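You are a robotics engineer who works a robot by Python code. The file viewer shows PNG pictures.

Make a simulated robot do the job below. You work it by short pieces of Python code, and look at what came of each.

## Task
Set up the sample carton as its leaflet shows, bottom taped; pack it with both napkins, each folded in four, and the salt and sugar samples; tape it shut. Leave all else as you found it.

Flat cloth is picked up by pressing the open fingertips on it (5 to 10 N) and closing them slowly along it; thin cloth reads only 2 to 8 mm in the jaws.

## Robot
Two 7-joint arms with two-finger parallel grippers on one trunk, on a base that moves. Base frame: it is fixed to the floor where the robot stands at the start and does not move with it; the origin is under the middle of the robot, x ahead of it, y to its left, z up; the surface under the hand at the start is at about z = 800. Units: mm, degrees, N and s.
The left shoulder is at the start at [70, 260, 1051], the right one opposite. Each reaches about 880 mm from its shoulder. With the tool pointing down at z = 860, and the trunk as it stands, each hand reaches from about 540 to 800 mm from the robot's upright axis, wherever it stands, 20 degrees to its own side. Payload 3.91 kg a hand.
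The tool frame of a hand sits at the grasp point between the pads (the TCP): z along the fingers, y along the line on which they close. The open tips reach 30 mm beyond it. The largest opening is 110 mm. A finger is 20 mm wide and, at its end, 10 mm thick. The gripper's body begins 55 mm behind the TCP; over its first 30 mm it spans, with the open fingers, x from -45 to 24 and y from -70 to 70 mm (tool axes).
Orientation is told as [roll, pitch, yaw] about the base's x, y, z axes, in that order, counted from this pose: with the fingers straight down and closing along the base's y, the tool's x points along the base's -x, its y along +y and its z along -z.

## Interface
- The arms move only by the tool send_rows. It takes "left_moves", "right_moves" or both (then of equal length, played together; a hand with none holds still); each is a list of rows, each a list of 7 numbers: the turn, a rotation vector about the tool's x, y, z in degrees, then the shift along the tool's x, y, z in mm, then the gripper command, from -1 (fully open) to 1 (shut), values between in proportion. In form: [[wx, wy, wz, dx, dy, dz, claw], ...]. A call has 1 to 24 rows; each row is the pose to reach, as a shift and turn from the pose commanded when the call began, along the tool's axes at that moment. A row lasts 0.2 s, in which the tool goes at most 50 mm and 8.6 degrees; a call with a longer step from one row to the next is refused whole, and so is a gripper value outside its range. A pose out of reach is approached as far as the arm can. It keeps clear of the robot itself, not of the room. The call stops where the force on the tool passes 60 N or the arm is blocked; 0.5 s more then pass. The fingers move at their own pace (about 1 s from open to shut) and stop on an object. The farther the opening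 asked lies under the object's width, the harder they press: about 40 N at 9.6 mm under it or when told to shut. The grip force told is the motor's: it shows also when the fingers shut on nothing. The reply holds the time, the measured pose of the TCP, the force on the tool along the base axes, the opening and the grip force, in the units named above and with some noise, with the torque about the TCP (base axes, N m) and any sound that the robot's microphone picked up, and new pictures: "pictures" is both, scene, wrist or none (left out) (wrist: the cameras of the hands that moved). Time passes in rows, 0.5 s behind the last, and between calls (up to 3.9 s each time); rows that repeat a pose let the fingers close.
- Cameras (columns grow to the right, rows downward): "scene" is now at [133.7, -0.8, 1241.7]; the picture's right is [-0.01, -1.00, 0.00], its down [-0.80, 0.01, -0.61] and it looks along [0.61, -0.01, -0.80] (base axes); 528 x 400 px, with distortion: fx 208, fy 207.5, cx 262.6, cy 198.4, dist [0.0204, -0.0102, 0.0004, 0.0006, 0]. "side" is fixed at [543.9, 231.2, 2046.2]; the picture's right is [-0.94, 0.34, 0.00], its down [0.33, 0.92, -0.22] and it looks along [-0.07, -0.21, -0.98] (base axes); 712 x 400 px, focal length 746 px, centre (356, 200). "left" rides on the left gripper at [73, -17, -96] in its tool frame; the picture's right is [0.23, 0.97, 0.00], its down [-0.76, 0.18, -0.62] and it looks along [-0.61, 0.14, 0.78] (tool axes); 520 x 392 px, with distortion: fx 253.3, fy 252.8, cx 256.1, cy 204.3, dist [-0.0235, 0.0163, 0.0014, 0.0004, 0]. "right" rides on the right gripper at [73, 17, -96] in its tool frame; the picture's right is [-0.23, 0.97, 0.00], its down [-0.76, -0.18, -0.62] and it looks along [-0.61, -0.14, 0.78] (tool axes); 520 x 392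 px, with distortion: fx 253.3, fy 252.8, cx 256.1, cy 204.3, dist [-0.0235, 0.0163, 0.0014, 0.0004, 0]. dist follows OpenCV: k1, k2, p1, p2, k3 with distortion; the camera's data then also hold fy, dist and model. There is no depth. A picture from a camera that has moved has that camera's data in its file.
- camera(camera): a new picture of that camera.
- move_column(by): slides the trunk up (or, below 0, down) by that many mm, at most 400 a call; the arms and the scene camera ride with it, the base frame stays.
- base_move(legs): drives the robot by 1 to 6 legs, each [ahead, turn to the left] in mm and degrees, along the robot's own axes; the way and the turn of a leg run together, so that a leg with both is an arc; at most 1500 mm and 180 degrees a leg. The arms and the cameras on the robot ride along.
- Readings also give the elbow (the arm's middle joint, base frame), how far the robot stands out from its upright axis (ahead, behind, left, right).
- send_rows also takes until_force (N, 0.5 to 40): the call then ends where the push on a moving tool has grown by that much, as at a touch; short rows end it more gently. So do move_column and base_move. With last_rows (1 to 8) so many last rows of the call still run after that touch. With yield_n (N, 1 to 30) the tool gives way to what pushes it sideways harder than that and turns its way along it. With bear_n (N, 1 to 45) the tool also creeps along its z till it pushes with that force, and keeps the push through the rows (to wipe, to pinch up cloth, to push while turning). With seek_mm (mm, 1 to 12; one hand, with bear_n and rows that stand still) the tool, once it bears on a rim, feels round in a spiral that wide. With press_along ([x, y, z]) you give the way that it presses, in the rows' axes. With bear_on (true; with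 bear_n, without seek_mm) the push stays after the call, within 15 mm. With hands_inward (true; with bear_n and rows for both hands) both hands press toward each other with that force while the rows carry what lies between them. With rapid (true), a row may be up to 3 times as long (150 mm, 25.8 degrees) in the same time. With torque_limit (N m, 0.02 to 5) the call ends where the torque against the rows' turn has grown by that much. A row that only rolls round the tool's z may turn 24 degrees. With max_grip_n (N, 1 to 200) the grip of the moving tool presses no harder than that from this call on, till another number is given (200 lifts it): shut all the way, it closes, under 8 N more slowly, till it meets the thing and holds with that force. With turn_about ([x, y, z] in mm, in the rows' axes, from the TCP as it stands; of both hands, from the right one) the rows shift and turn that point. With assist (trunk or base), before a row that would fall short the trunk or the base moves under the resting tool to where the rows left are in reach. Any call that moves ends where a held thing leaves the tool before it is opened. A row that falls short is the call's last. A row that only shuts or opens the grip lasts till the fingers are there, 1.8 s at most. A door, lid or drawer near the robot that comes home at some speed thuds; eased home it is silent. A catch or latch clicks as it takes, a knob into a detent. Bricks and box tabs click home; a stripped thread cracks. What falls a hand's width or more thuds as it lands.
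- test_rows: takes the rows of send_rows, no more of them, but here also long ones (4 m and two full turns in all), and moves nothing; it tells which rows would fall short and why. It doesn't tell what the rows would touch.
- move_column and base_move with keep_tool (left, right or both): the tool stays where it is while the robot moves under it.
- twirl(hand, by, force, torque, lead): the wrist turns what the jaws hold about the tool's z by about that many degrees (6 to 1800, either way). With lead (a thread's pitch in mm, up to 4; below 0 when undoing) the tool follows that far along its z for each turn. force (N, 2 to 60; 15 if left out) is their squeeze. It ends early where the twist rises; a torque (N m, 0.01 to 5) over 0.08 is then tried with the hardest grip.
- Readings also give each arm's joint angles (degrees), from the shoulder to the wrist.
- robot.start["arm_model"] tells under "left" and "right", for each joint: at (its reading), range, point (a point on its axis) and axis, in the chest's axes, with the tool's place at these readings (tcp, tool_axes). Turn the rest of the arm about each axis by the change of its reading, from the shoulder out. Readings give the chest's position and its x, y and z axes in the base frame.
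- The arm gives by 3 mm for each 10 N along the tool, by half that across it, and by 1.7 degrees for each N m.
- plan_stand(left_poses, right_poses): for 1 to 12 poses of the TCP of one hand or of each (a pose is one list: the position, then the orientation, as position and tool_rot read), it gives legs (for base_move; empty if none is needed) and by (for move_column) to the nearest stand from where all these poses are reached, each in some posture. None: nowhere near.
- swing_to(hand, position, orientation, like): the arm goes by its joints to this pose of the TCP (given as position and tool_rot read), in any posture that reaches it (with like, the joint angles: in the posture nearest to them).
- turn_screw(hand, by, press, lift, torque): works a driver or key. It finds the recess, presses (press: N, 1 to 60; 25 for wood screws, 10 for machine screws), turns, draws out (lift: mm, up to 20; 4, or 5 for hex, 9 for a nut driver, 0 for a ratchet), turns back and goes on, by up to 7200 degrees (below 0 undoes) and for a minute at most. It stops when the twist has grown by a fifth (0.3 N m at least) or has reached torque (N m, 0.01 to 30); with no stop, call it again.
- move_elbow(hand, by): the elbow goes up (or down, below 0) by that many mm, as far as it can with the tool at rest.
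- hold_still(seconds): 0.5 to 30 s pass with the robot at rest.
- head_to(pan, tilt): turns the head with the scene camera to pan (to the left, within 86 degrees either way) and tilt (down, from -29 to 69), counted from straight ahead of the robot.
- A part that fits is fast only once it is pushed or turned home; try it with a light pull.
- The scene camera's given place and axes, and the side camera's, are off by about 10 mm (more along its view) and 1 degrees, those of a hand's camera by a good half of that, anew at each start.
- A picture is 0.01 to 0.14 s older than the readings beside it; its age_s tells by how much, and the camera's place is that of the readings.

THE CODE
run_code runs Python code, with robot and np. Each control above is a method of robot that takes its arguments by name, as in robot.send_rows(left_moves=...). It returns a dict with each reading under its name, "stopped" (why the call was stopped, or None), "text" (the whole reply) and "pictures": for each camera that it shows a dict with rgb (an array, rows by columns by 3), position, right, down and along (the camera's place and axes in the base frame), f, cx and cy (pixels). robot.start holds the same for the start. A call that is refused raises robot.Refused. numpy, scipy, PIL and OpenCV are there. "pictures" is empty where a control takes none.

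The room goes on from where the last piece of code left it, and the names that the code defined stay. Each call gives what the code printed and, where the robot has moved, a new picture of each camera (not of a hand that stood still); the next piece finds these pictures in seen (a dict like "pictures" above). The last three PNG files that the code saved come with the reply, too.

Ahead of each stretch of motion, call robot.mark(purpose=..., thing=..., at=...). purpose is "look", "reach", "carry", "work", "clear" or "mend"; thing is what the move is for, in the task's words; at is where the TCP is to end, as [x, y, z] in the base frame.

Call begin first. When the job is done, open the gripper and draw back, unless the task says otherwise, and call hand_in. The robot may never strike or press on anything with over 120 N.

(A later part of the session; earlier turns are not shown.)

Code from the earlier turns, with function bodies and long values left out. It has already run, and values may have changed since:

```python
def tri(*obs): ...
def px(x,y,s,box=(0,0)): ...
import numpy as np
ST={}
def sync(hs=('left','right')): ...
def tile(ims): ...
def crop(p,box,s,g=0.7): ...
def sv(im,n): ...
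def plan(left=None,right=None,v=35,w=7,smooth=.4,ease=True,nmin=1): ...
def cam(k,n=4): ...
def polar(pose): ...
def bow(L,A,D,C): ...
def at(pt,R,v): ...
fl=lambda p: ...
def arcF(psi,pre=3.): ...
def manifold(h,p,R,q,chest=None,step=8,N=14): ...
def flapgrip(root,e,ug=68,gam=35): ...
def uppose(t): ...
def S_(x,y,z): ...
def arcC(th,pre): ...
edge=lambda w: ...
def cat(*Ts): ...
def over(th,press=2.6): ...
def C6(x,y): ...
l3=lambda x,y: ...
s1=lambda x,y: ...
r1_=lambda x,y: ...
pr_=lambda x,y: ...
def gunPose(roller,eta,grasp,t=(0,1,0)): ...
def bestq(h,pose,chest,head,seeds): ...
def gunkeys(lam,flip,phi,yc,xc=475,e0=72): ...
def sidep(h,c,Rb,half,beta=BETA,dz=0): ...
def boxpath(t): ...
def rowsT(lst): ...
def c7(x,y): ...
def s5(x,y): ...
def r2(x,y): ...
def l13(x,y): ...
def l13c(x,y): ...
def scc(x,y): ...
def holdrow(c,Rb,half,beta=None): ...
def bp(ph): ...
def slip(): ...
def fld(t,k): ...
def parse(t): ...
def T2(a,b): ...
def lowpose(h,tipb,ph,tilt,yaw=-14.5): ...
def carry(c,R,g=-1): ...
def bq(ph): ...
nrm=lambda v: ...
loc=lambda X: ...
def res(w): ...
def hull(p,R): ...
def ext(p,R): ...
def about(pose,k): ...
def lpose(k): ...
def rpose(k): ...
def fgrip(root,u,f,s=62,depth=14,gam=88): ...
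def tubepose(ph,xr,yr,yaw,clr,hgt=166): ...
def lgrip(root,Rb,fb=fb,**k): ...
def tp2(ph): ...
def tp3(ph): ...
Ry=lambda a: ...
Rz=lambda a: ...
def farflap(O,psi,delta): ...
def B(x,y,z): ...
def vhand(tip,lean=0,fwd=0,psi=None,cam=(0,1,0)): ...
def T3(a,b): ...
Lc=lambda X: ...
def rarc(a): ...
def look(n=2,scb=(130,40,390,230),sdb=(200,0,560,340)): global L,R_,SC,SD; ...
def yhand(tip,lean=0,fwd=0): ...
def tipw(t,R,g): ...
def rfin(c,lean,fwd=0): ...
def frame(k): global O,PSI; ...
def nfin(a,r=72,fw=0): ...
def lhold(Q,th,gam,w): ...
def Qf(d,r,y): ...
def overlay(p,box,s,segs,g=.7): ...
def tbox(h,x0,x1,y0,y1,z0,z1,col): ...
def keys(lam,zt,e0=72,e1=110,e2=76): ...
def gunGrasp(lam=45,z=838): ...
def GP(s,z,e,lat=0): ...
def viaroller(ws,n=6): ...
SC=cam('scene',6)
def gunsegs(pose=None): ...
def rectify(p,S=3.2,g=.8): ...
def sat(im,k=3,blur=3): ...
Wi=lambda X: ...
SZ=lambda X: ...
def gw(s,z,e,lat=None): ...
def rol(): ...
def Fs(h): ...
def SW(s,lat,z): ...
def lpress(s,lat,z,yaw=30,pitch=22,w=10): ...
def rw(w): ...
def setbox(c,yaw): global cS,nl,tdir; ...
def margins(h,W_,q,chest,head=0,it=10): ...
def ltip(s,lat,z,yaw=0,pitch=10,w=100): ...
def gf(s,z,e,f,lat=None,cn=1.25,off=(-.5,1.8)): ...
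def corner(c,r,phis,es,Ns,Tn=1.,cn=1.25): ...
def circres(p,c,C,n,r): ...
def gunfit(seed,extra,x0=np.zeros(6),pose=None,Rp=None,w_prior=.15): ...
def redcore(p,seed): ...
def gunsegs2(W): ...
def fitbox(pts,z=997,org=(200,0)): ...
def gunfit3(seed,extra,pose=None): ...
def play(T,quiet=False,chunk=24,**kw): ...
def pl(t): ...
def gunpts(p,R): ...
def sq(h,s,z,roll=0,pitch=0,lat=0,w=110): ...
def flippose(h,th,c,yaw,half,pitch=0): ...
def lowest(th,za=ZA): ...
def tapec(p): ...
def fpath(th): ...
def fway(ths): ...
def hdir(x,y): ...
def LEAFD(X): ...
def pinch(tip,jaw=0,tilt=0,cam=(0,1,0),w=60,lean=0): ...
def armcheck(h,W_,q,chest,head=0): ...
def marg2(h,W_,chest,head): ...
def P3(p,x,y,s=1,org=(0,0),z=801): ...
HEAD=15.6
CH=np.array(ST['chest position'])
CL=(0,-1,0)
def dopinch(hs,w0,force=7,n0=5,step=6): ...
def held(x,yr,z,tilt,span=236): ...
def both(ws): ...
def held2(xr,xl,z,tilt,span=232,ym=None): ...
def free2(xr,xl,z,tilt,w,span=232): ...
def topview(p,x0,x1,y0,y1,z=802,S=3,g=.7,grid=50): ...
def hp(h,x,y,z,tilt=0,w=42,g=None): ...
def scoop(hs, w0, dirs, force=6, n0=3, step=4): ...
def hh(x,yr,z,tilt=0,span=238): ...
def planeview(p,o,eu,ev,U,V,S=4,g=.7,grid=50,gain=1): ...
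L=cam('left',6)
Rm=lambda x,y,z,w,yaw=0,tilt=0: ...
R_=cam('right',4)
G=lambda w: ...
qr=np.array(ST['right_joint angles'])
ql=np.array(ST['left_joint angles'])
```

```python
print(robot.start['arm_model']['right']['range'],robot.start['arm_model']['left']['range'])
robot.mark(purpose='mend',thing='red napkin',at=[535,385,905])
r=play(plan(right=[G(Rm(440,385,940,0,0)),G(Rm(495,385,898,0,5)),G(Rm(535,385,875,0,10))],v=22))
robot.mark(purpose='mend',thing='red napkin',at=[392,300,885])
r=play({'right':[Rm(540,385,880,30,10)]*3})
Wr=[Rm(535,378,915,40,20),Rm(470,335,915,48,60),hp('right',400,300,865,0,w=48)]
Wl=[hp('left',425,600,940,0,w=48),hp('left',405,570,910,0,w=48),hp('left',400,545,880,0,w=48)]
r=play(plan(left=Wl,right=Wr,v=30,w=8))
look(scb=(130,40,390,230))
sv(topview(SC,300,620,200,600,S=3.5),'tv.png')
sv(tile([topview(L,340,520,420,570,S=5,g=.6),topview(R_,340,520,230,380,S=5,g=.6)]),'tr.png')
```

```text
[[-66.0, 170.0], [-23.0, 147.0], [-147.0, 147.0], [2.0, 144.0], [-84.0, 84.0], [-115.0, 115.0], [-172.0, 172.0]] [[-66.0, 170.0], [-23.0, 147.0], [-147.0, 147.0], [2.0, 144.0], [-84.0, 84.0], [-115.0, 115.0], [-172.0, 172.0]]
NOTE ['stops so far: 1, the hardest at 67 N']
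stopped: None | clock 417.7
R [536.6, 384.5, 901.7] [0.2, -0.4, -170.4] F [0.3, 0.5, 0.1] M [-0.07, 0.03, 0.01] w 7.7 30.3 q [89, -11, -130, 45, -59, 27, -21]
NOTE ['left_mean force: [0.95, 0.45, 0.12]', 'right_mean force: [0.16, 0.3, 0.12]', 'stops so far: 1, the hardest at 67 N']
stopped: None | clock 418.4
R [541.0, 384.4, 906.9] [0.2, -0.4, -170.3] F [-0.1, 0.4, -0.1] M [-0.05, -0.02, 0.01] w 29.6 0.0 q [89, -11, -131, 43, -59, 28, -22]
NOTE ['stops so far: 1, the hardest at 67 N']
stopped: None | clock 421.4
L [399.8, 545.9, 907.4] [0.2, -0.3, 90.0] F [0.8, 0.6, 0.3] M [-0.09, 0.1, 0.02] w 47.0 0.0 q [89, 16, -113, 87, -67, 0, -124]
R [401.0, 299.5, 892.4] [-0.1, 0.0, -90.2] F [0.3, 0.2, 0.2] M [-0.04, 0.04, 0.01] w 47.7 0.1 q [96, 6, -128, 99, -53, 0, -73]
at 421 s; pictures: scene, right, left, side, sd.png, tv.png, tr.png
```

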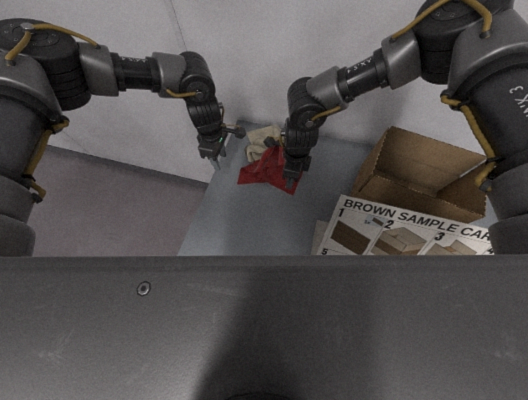

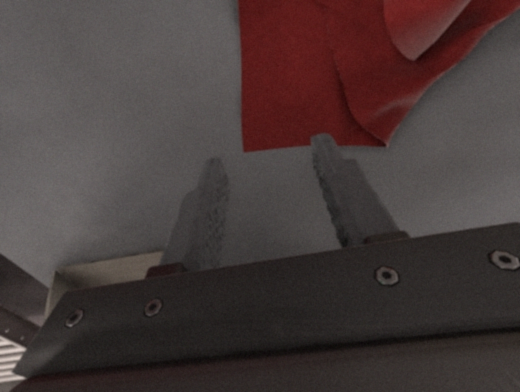

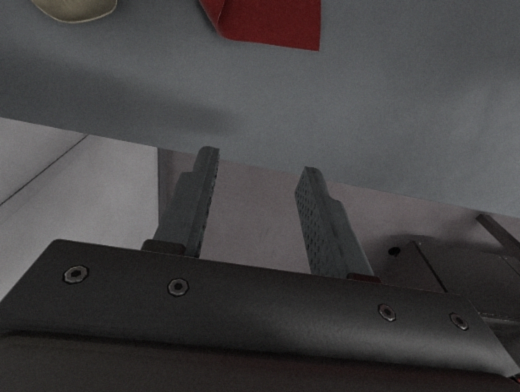

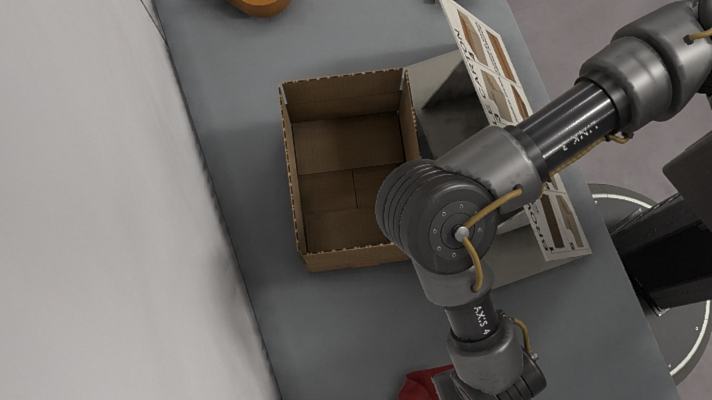

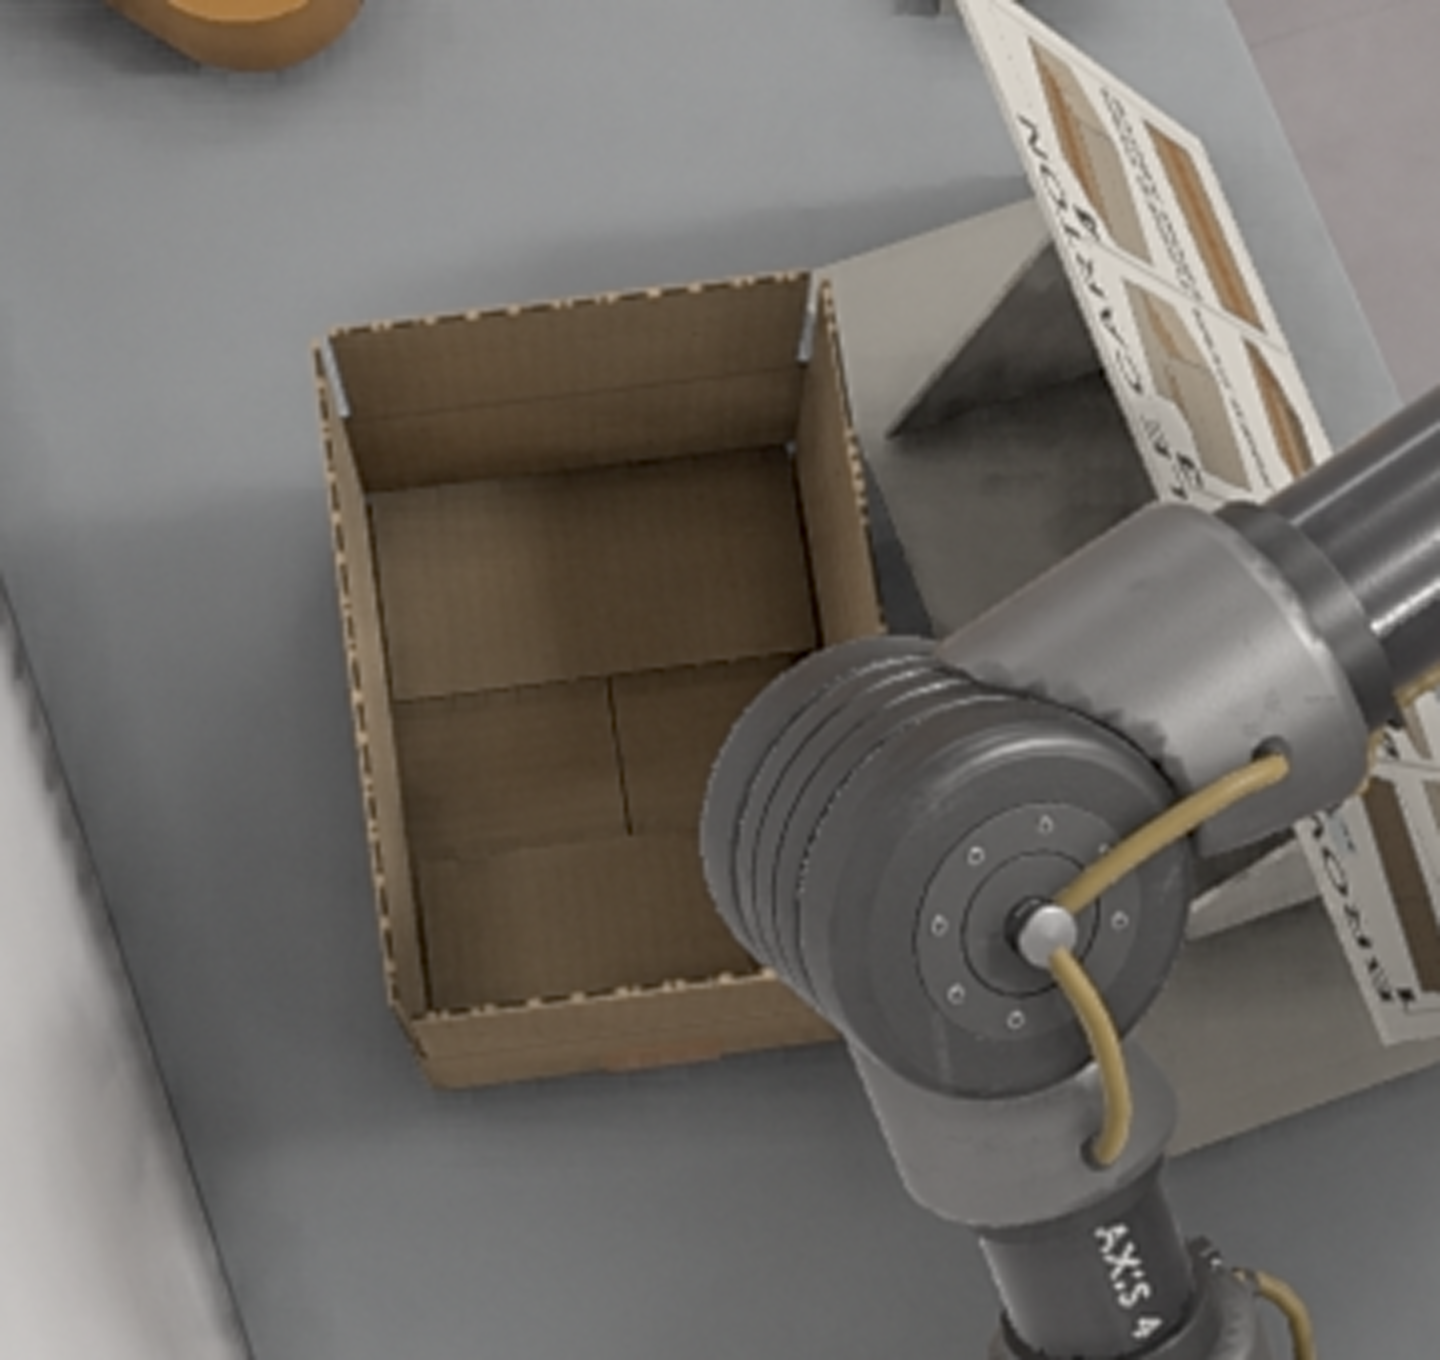

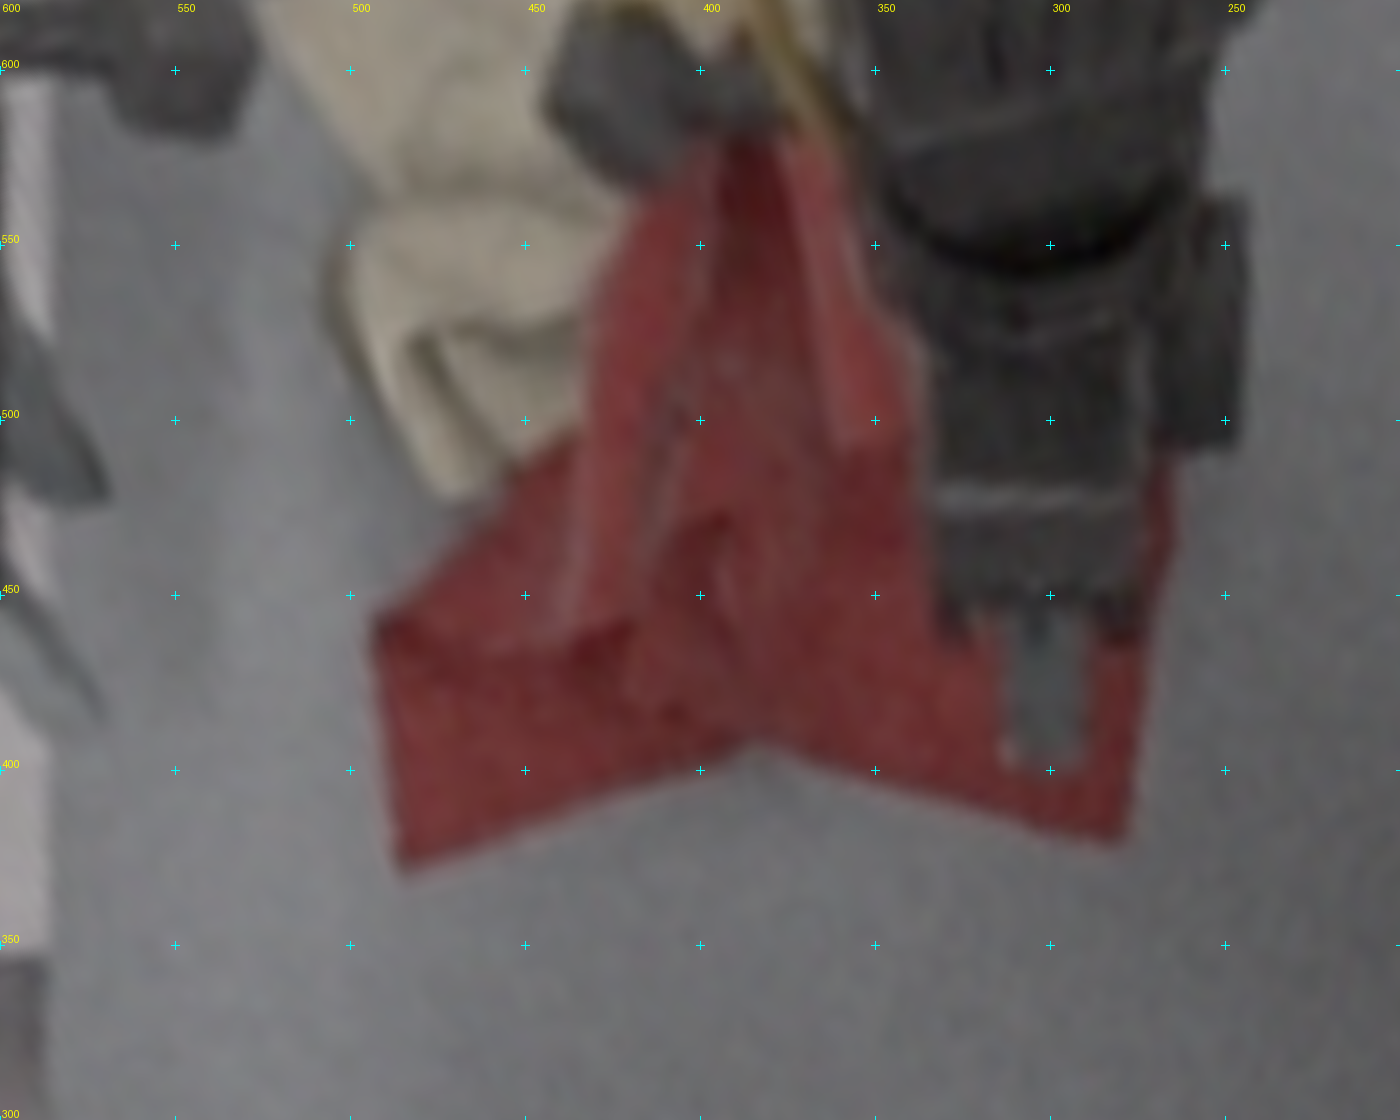

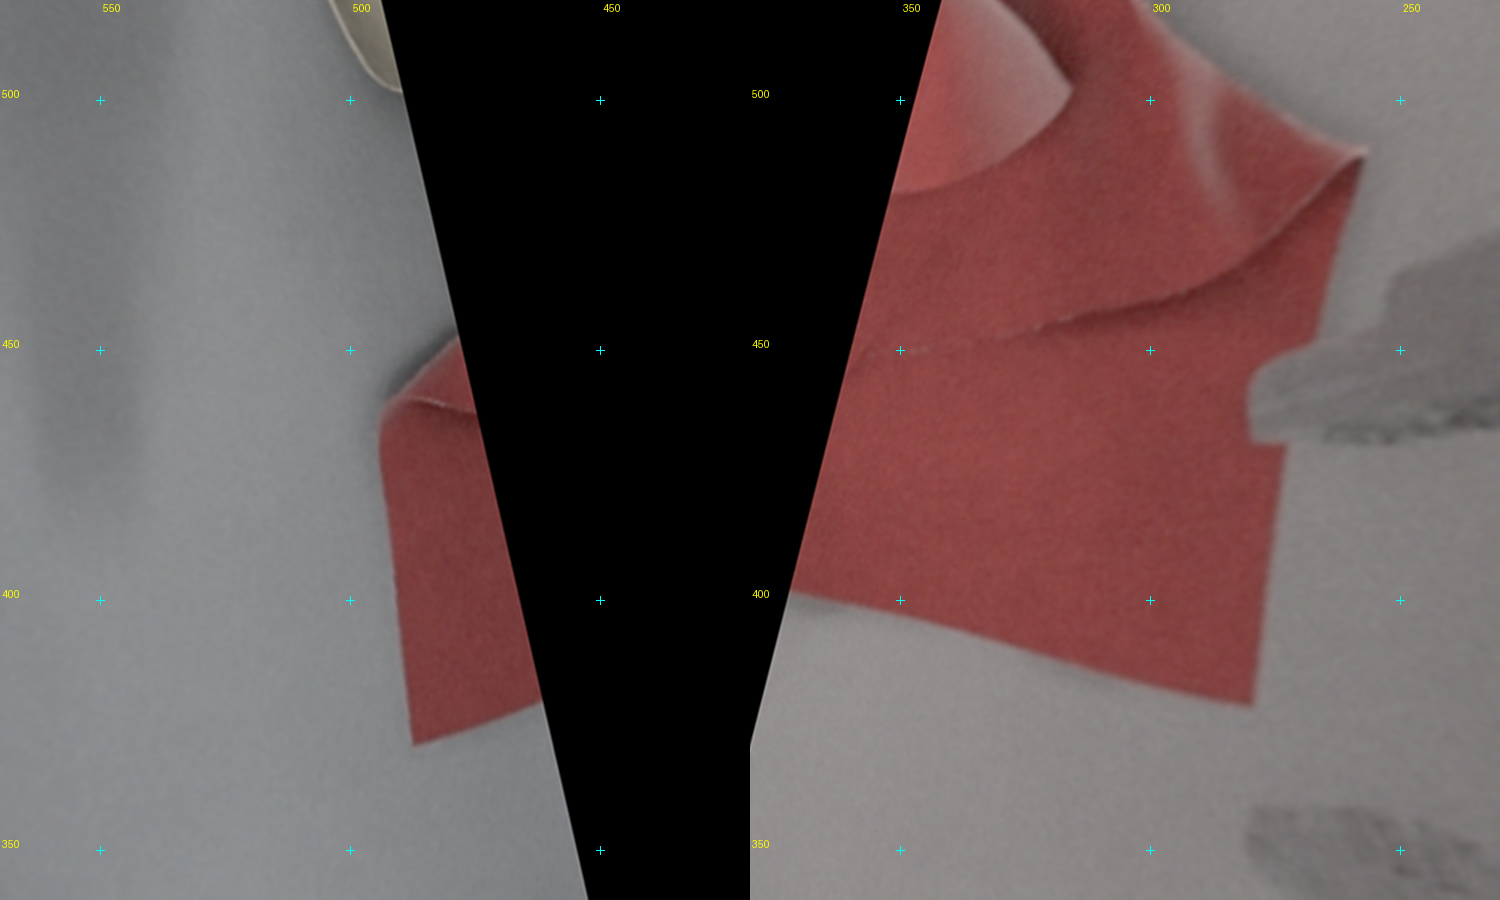

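```python
robot.mark(purpose='reach',thing='red napkin',at=[399,298,832])
r=play(plan(right=[pinch((399.5,298,807),jaw=-9,w=46)],v=25))
robot.mark(purpose='work',thing='red napkin',at=[421,294,832])
r=scoop(['right'],46,{'right':(0.988,-0.156,0)},force=6)
sync(['right'])
R_=cam('right',4); sv(crop(R_,(100,0,420,260),4,.6),'r.png')
```

```text
NOTE ['stops so far: 1, the hardest at 67 N']
stopped: None | clock 422.4
R [399.7, 297.5, 834.8] [-0.5, -0.2, -99.2] F [0.0, 0.2, 0.2] M [-0.03, 0.0, 0.0] w 47.7 0.1 q [86, 6, -126, 92, -54, -4, -70]
NOTE ['left_mean force: [0.9, 0.3, -0.12]', 'right_mean force: [-0.97, 0.82, 6.43]', 'stops so far: 1, the hardest at 67 N']
stopped: None | clock 425.5
R [420.5, 294.7, 831.5] [-0.2, -0.1, -99.3] F [-0.4, 0.8, 4.6] M [-0.05, 0.0, 0.01] w 8.3 35.3 q [86, 7, -126, 88, -53, -3, -74]
at 426 s; pictures: scene, right, side, r.png
```

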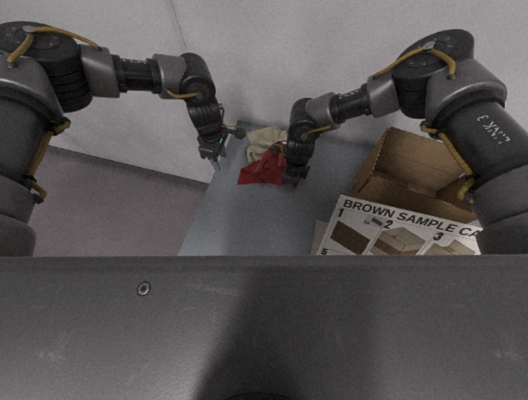

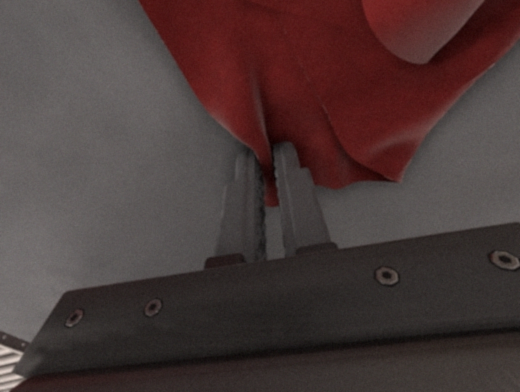

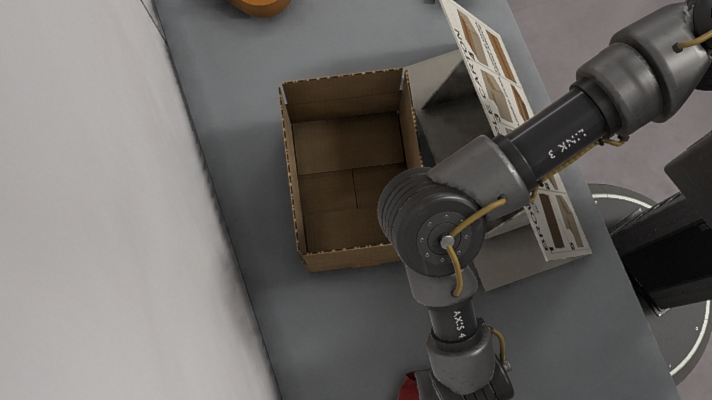

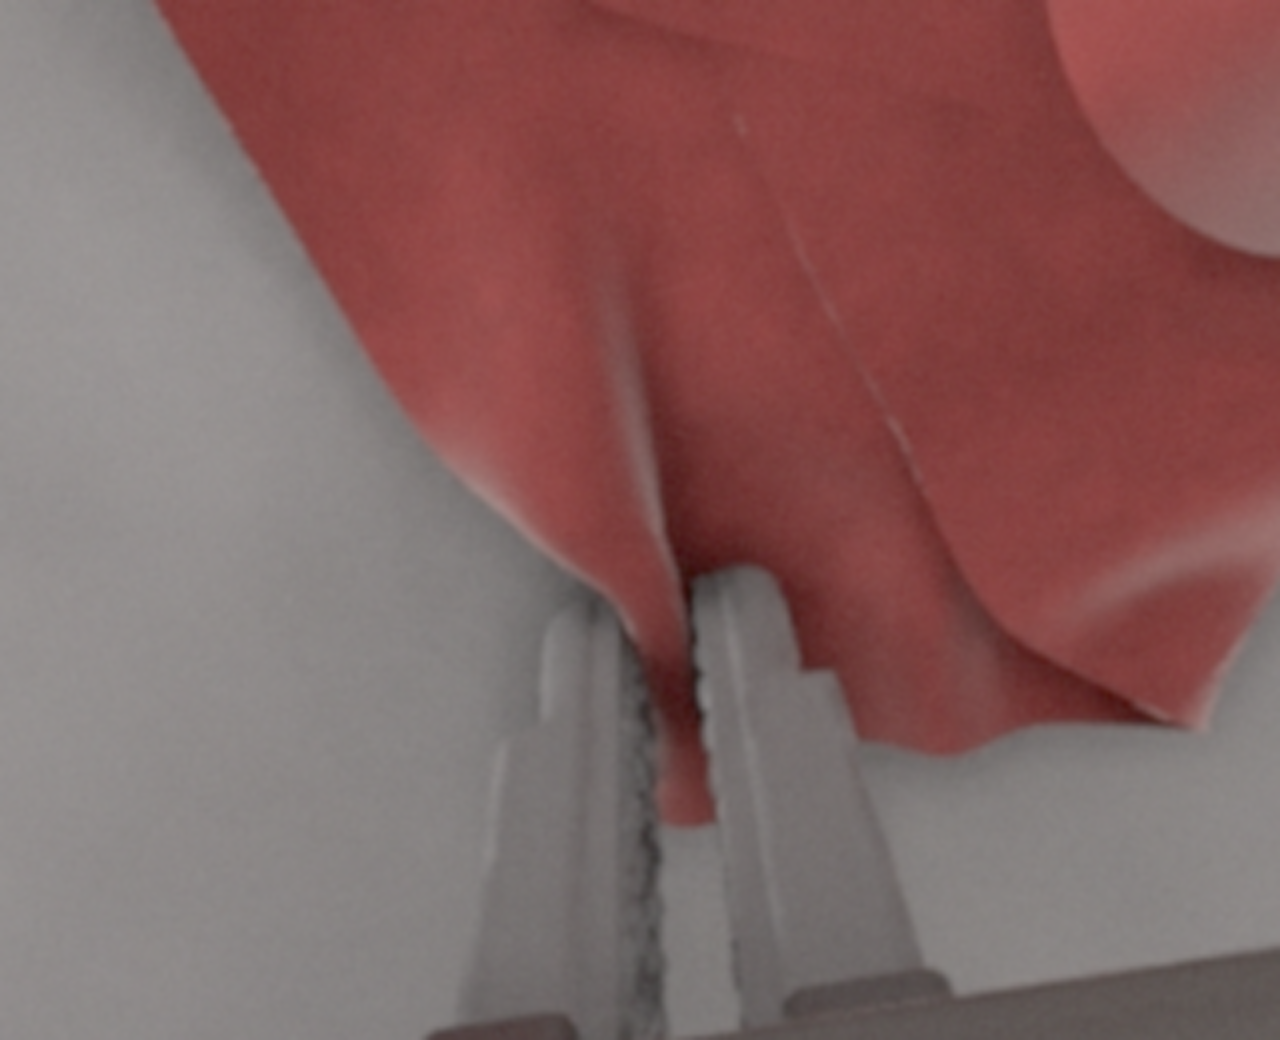

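```python
robot.mark(purpose='reach',thing='red napkin',at=[392,469,850])
Wr=[G(pinch((419,285,812),jaw=-7)),G(pinch((412,245,822),jaw=0))]
Wl=[pinch((397,510,850),jaw=5,cam=CL,w=46),pinch((392,472,822),jaw=11,cam=CL,w=46)]
r=play(plan(left=Wl,right=Wr,v=18))
L=cam('left',4); SC=cam('scene',2)
sv(topview(L,340,480,420,540,S=7,g=.6),'tr.png'); sv(crop(SC,(170,90,350,230),7),'sc.png')
```

```text
NOTE ['stops so far: 1, the hardest at 67 N']
stopped: None | clock 427.5
L [391.5, 473.2, 849.3] [0.2, -0.4, 100.7] F [0.7, 0.5, 0.1] M [-0.06, 0.09, 0.02] w 47.0 0.0 q [81, 7, -112, 81, -67, -5, -110]
R [412.8, 244.1, 849.9] [0.0, 0.0, -90.0] F [0.1, 0.4, -0.2] M [-0.05, 0.01, 0.01] w 8.3 35.2 q [88, 15, -124, 99, -56, -7, -83]
at 428 s; pictures: scene, right, left, side, tr.png, sc.png
```

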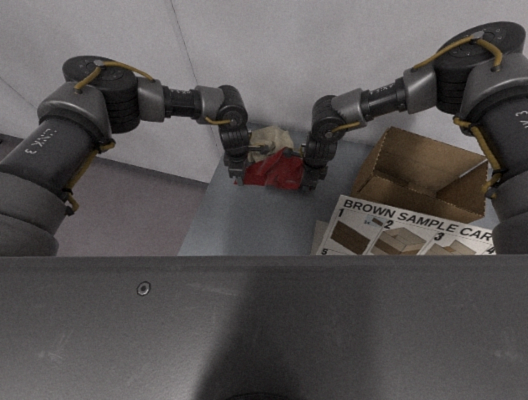

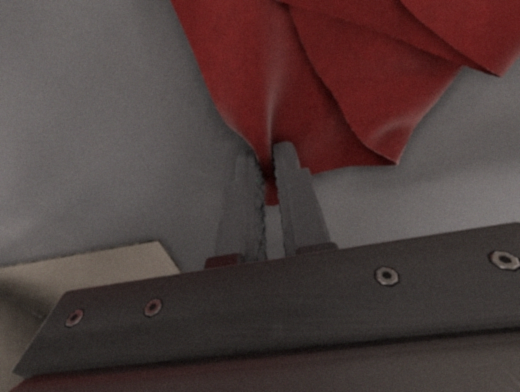

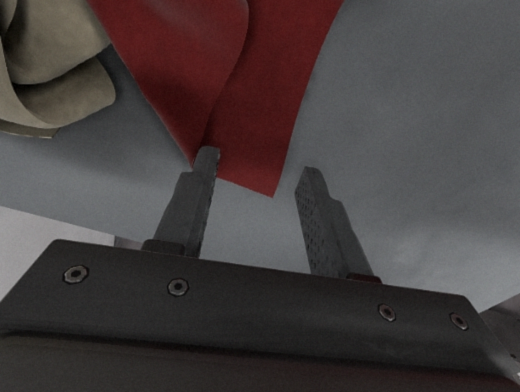

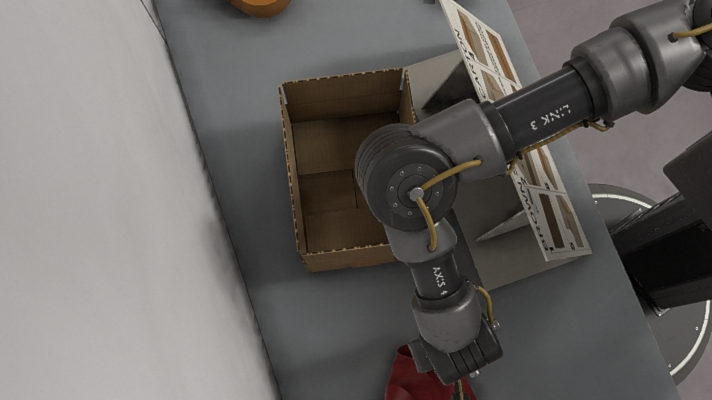

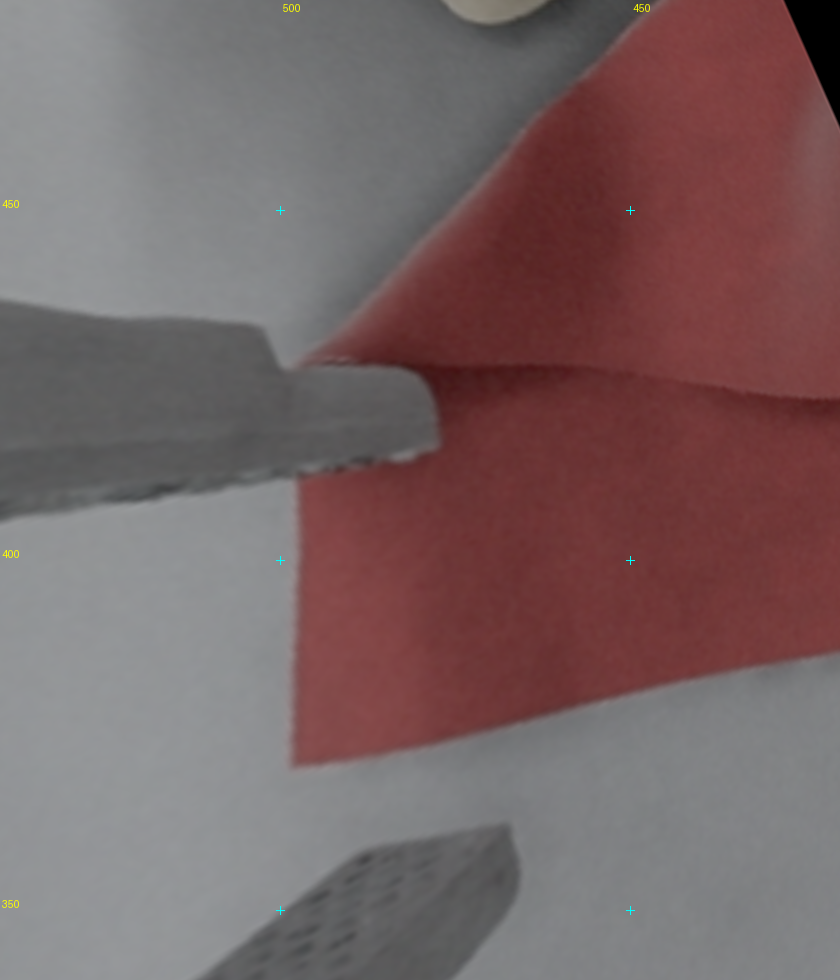

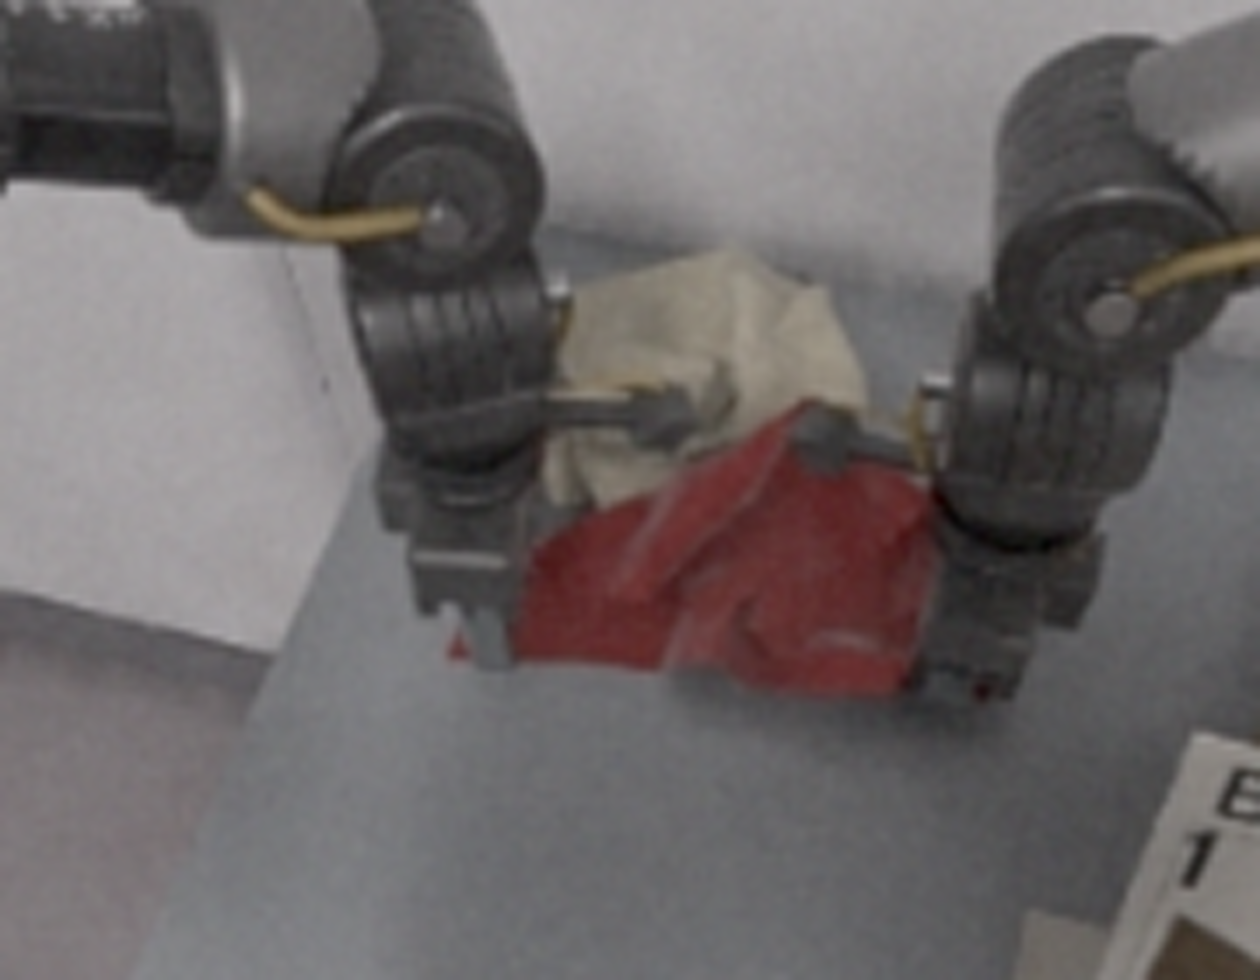

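```python
r=play(plan(left=[pinch((389.3,478,807),jaw=5,cam=CL,w=46)],v=20))
robot.mark(purpose='work',thing='red napkin',at=[411,480,832])
r=scoop(['left'],46,{'left':(0.996,0.087,0)},force=6)
sync(['left'])
print(ST['left_opening'] if 'left_opening' in ST else [k for k in ST if 'left' in k])
qr=np.array(ST['right_joint angles']); ql=np.array(ST['left_joint angles'])
W=[hh(405,262,900,0,246),hh(380,285,1000,0,248),hh(330,290,1090,0,248),hh(310,290,1085,0,248),hh(330,290,1040,0,248),hh(460,290,905,0,248),hh(400,290,860,12,248),hh(335,290,810,20,248)]
armcheck('right',[w['right'] for w in W],qr,CH,HEAD); armcheck('left',[w['left'] for w in W],ql,CH,HEAD)
```

```text
NOTE ['stops so far: 1, the hardest at 67 N']
stopped: None | clock 428.4
L [389.1, 479.5, 834.7] [0.2, -0.1, 94.8] F [0.9, 0.5, 0.2] M [-0.07, 0.1, 0.02] w 47.0 0.0 q [80, 8, -113, 80, -64, -6, -117]
NOTE ['left_mean force: [-0.53, 0.32, 5.88]', 'right_mean force: [-0.04, 0.3, 0.0]', 'stops so far: 1, the hardest at 67 N']
stopped: None | clock 431.5
L [410.2, 481.0, 831.1] [0.3, 0.0, 94.9] F [-0.5, 0.3, 5.4] M [-0.03, 0.07, 0.03] w 7.7 34.0 q [80, 6, -114, 73, -63, -3, -121]
['left_position', 'left_tool_rot', 'left_wrist_force', 'left_moment', 'left_gripper_width', 'left_finger_force', 'left_joint angles', 'left_elbow', 'trunk travel left (down, up)', "left joints allow a turn about the tool's z of", 'stopped in row 9 (left hand)', 'left_mean force', 'stopped in row 12 (left hand)', 'left_still pressing with', 'stopped in row 7 (left hand)']
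  r [405. 262. 930.] err 0 marg 21 [96, 15, -118, 107, -63, -2, -75] el [ 434.   56. 1305.] leaf 158 xmax 434
  r [ 380.  285. 1030.] err 0 marg 23 [111, 12, -117, 114, -61, 10, -64] el [ 413.   74. 1400.] leaf 153 xmax 413
  r [ 330.  290. 1120.] err 0 marg 21 [124, 11, -111, 123, -60, 20, -53] el [ 375.   72. 1481.] leaf 170 xmax 375
  r [ 310.  290. 1115.] err 0 marg 17 [124, 10, -110, 127, -59, 19, -48] el [ 374.   79. 1481.] leaf 161 xmax 374
  r [ 330.  290. 1070.] err 0 marg 21 [117, 9, -114, 123, -60, 13, -53] el [ 394.   86. 1442.] leaf 140 xmax 394
  r [460. 290. 935.] err 0 marg 21 [96, 12, -118, 91, -63, 5, -85] el [ 431.   80. 1305.] leaf 220 xmax 460
  r [394. 290. 889.] err 0 marg 19 [91, 7, -121, 107, -65, -18, -65] el [ 426.  110. 1272.] leaf 137 xmax 426
  r [325. 290. 838.] err 0 marg 13 [84, -5, -129, 112, -71, -34, -44] el [ 398.  180. 1220.] leaf 107 xmax 398
  l [405. 508. 930.] err 0 marg 21 [95, 11, -118, 89, -63, 6, -117] el [ 268.  670. 1299.] leaf 352 xmax 405
  l [ 380.  533. 1030.] err 0 marg 21 [110, 16, -120, 102, -63, 14, -111] el [ 236.  698. 1392.] leaf 368 xmax 380
  l [ 330.  538. 1120.] err 0 marg 21 [123, 21, -118, 115, -63, 22, -104] el [ 187.  716. 1467.] leaf 378 xmax 330
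  l [ 310.  538. 1115.] err 0 marg 21 [123, 22, -117, 120, -63, 20, -101] el [ 182.  724. 1466.] leaf 374 xmax 310
  l [ 330.  538. 1070.] err 0 marg 21 [116, 21, -118, 115, -63, 15, -104] el [ 207.  722. 1428.] leaf 366 xmax 330
  l [460. 538. 935.] err 0 marg 22 [95, 8, -121, 73, -62, 13, -129] el [ 274.  653. 1297.] leaf 403 xmax 460
  l [394. 538. 889.] err 0 marg 24 [87, 20, -113, 98, -60, -17, -120] el [ 238.  726. 1248.] leaf 365 xmax 381
  l [325. 538. 838.] err 0 marg 24 [73, 28, -108, 111, -60, -41, -120] el [ 193.  763. 1171.] leaf 354 xmax 304
at 432 s; pictures: scene, left, side
```

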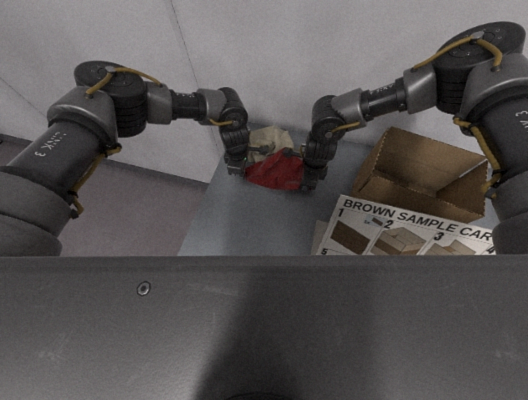

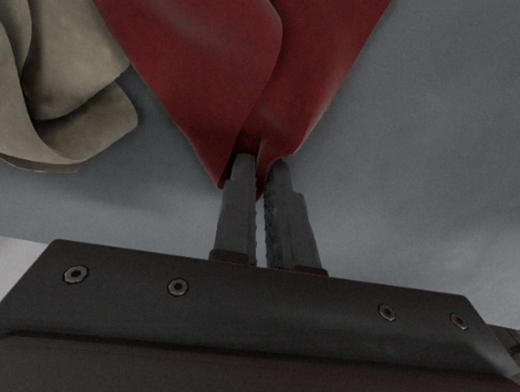

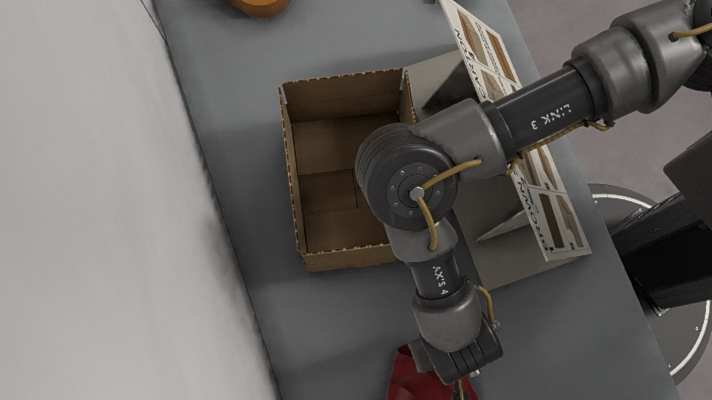

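```python
robot.mark(purpose='carry',thing='red napkin',at=[305,283,1115])
W=[hh(410,252,880,0,246),hh(400,275,985,0,250),hh(360,283,1075,0,252),hh(305,283,1088,0,252)]
r=play(plan(**both(W),v=24))
look(scb=(130,40,390,260))
sv(planeview(SC,(305,0,0),(0,-1,0),(0,0,-1),(-600,-220),(-1130,-760),3),'pv.png')
```

```text
NOTE ['stops so far: 1, the hardest at 67 N']
stopped: None | clock 435.2
L [304.0, 534.3, 1115.3] [-0.2, -0.2, 89.9] F [0.8, 0.3, -0.3] M [-0.08, 0.12, 0.02] w 7.7 33.8 q [118, 24, -108, 121, -71, 18, -100]
R [305.8, 282.1, 1115.6] [0.0, 0.0, -90.0] F [0.2, 0.6, 0.0] M [-0.03, 0.02, 0.0] w 8.3 34.8 q [117, 12, -102, 128, -68, 17, -48]
at 437 s; pictures: scene, right, left, side, sc.png, sd.png, pv.png
```

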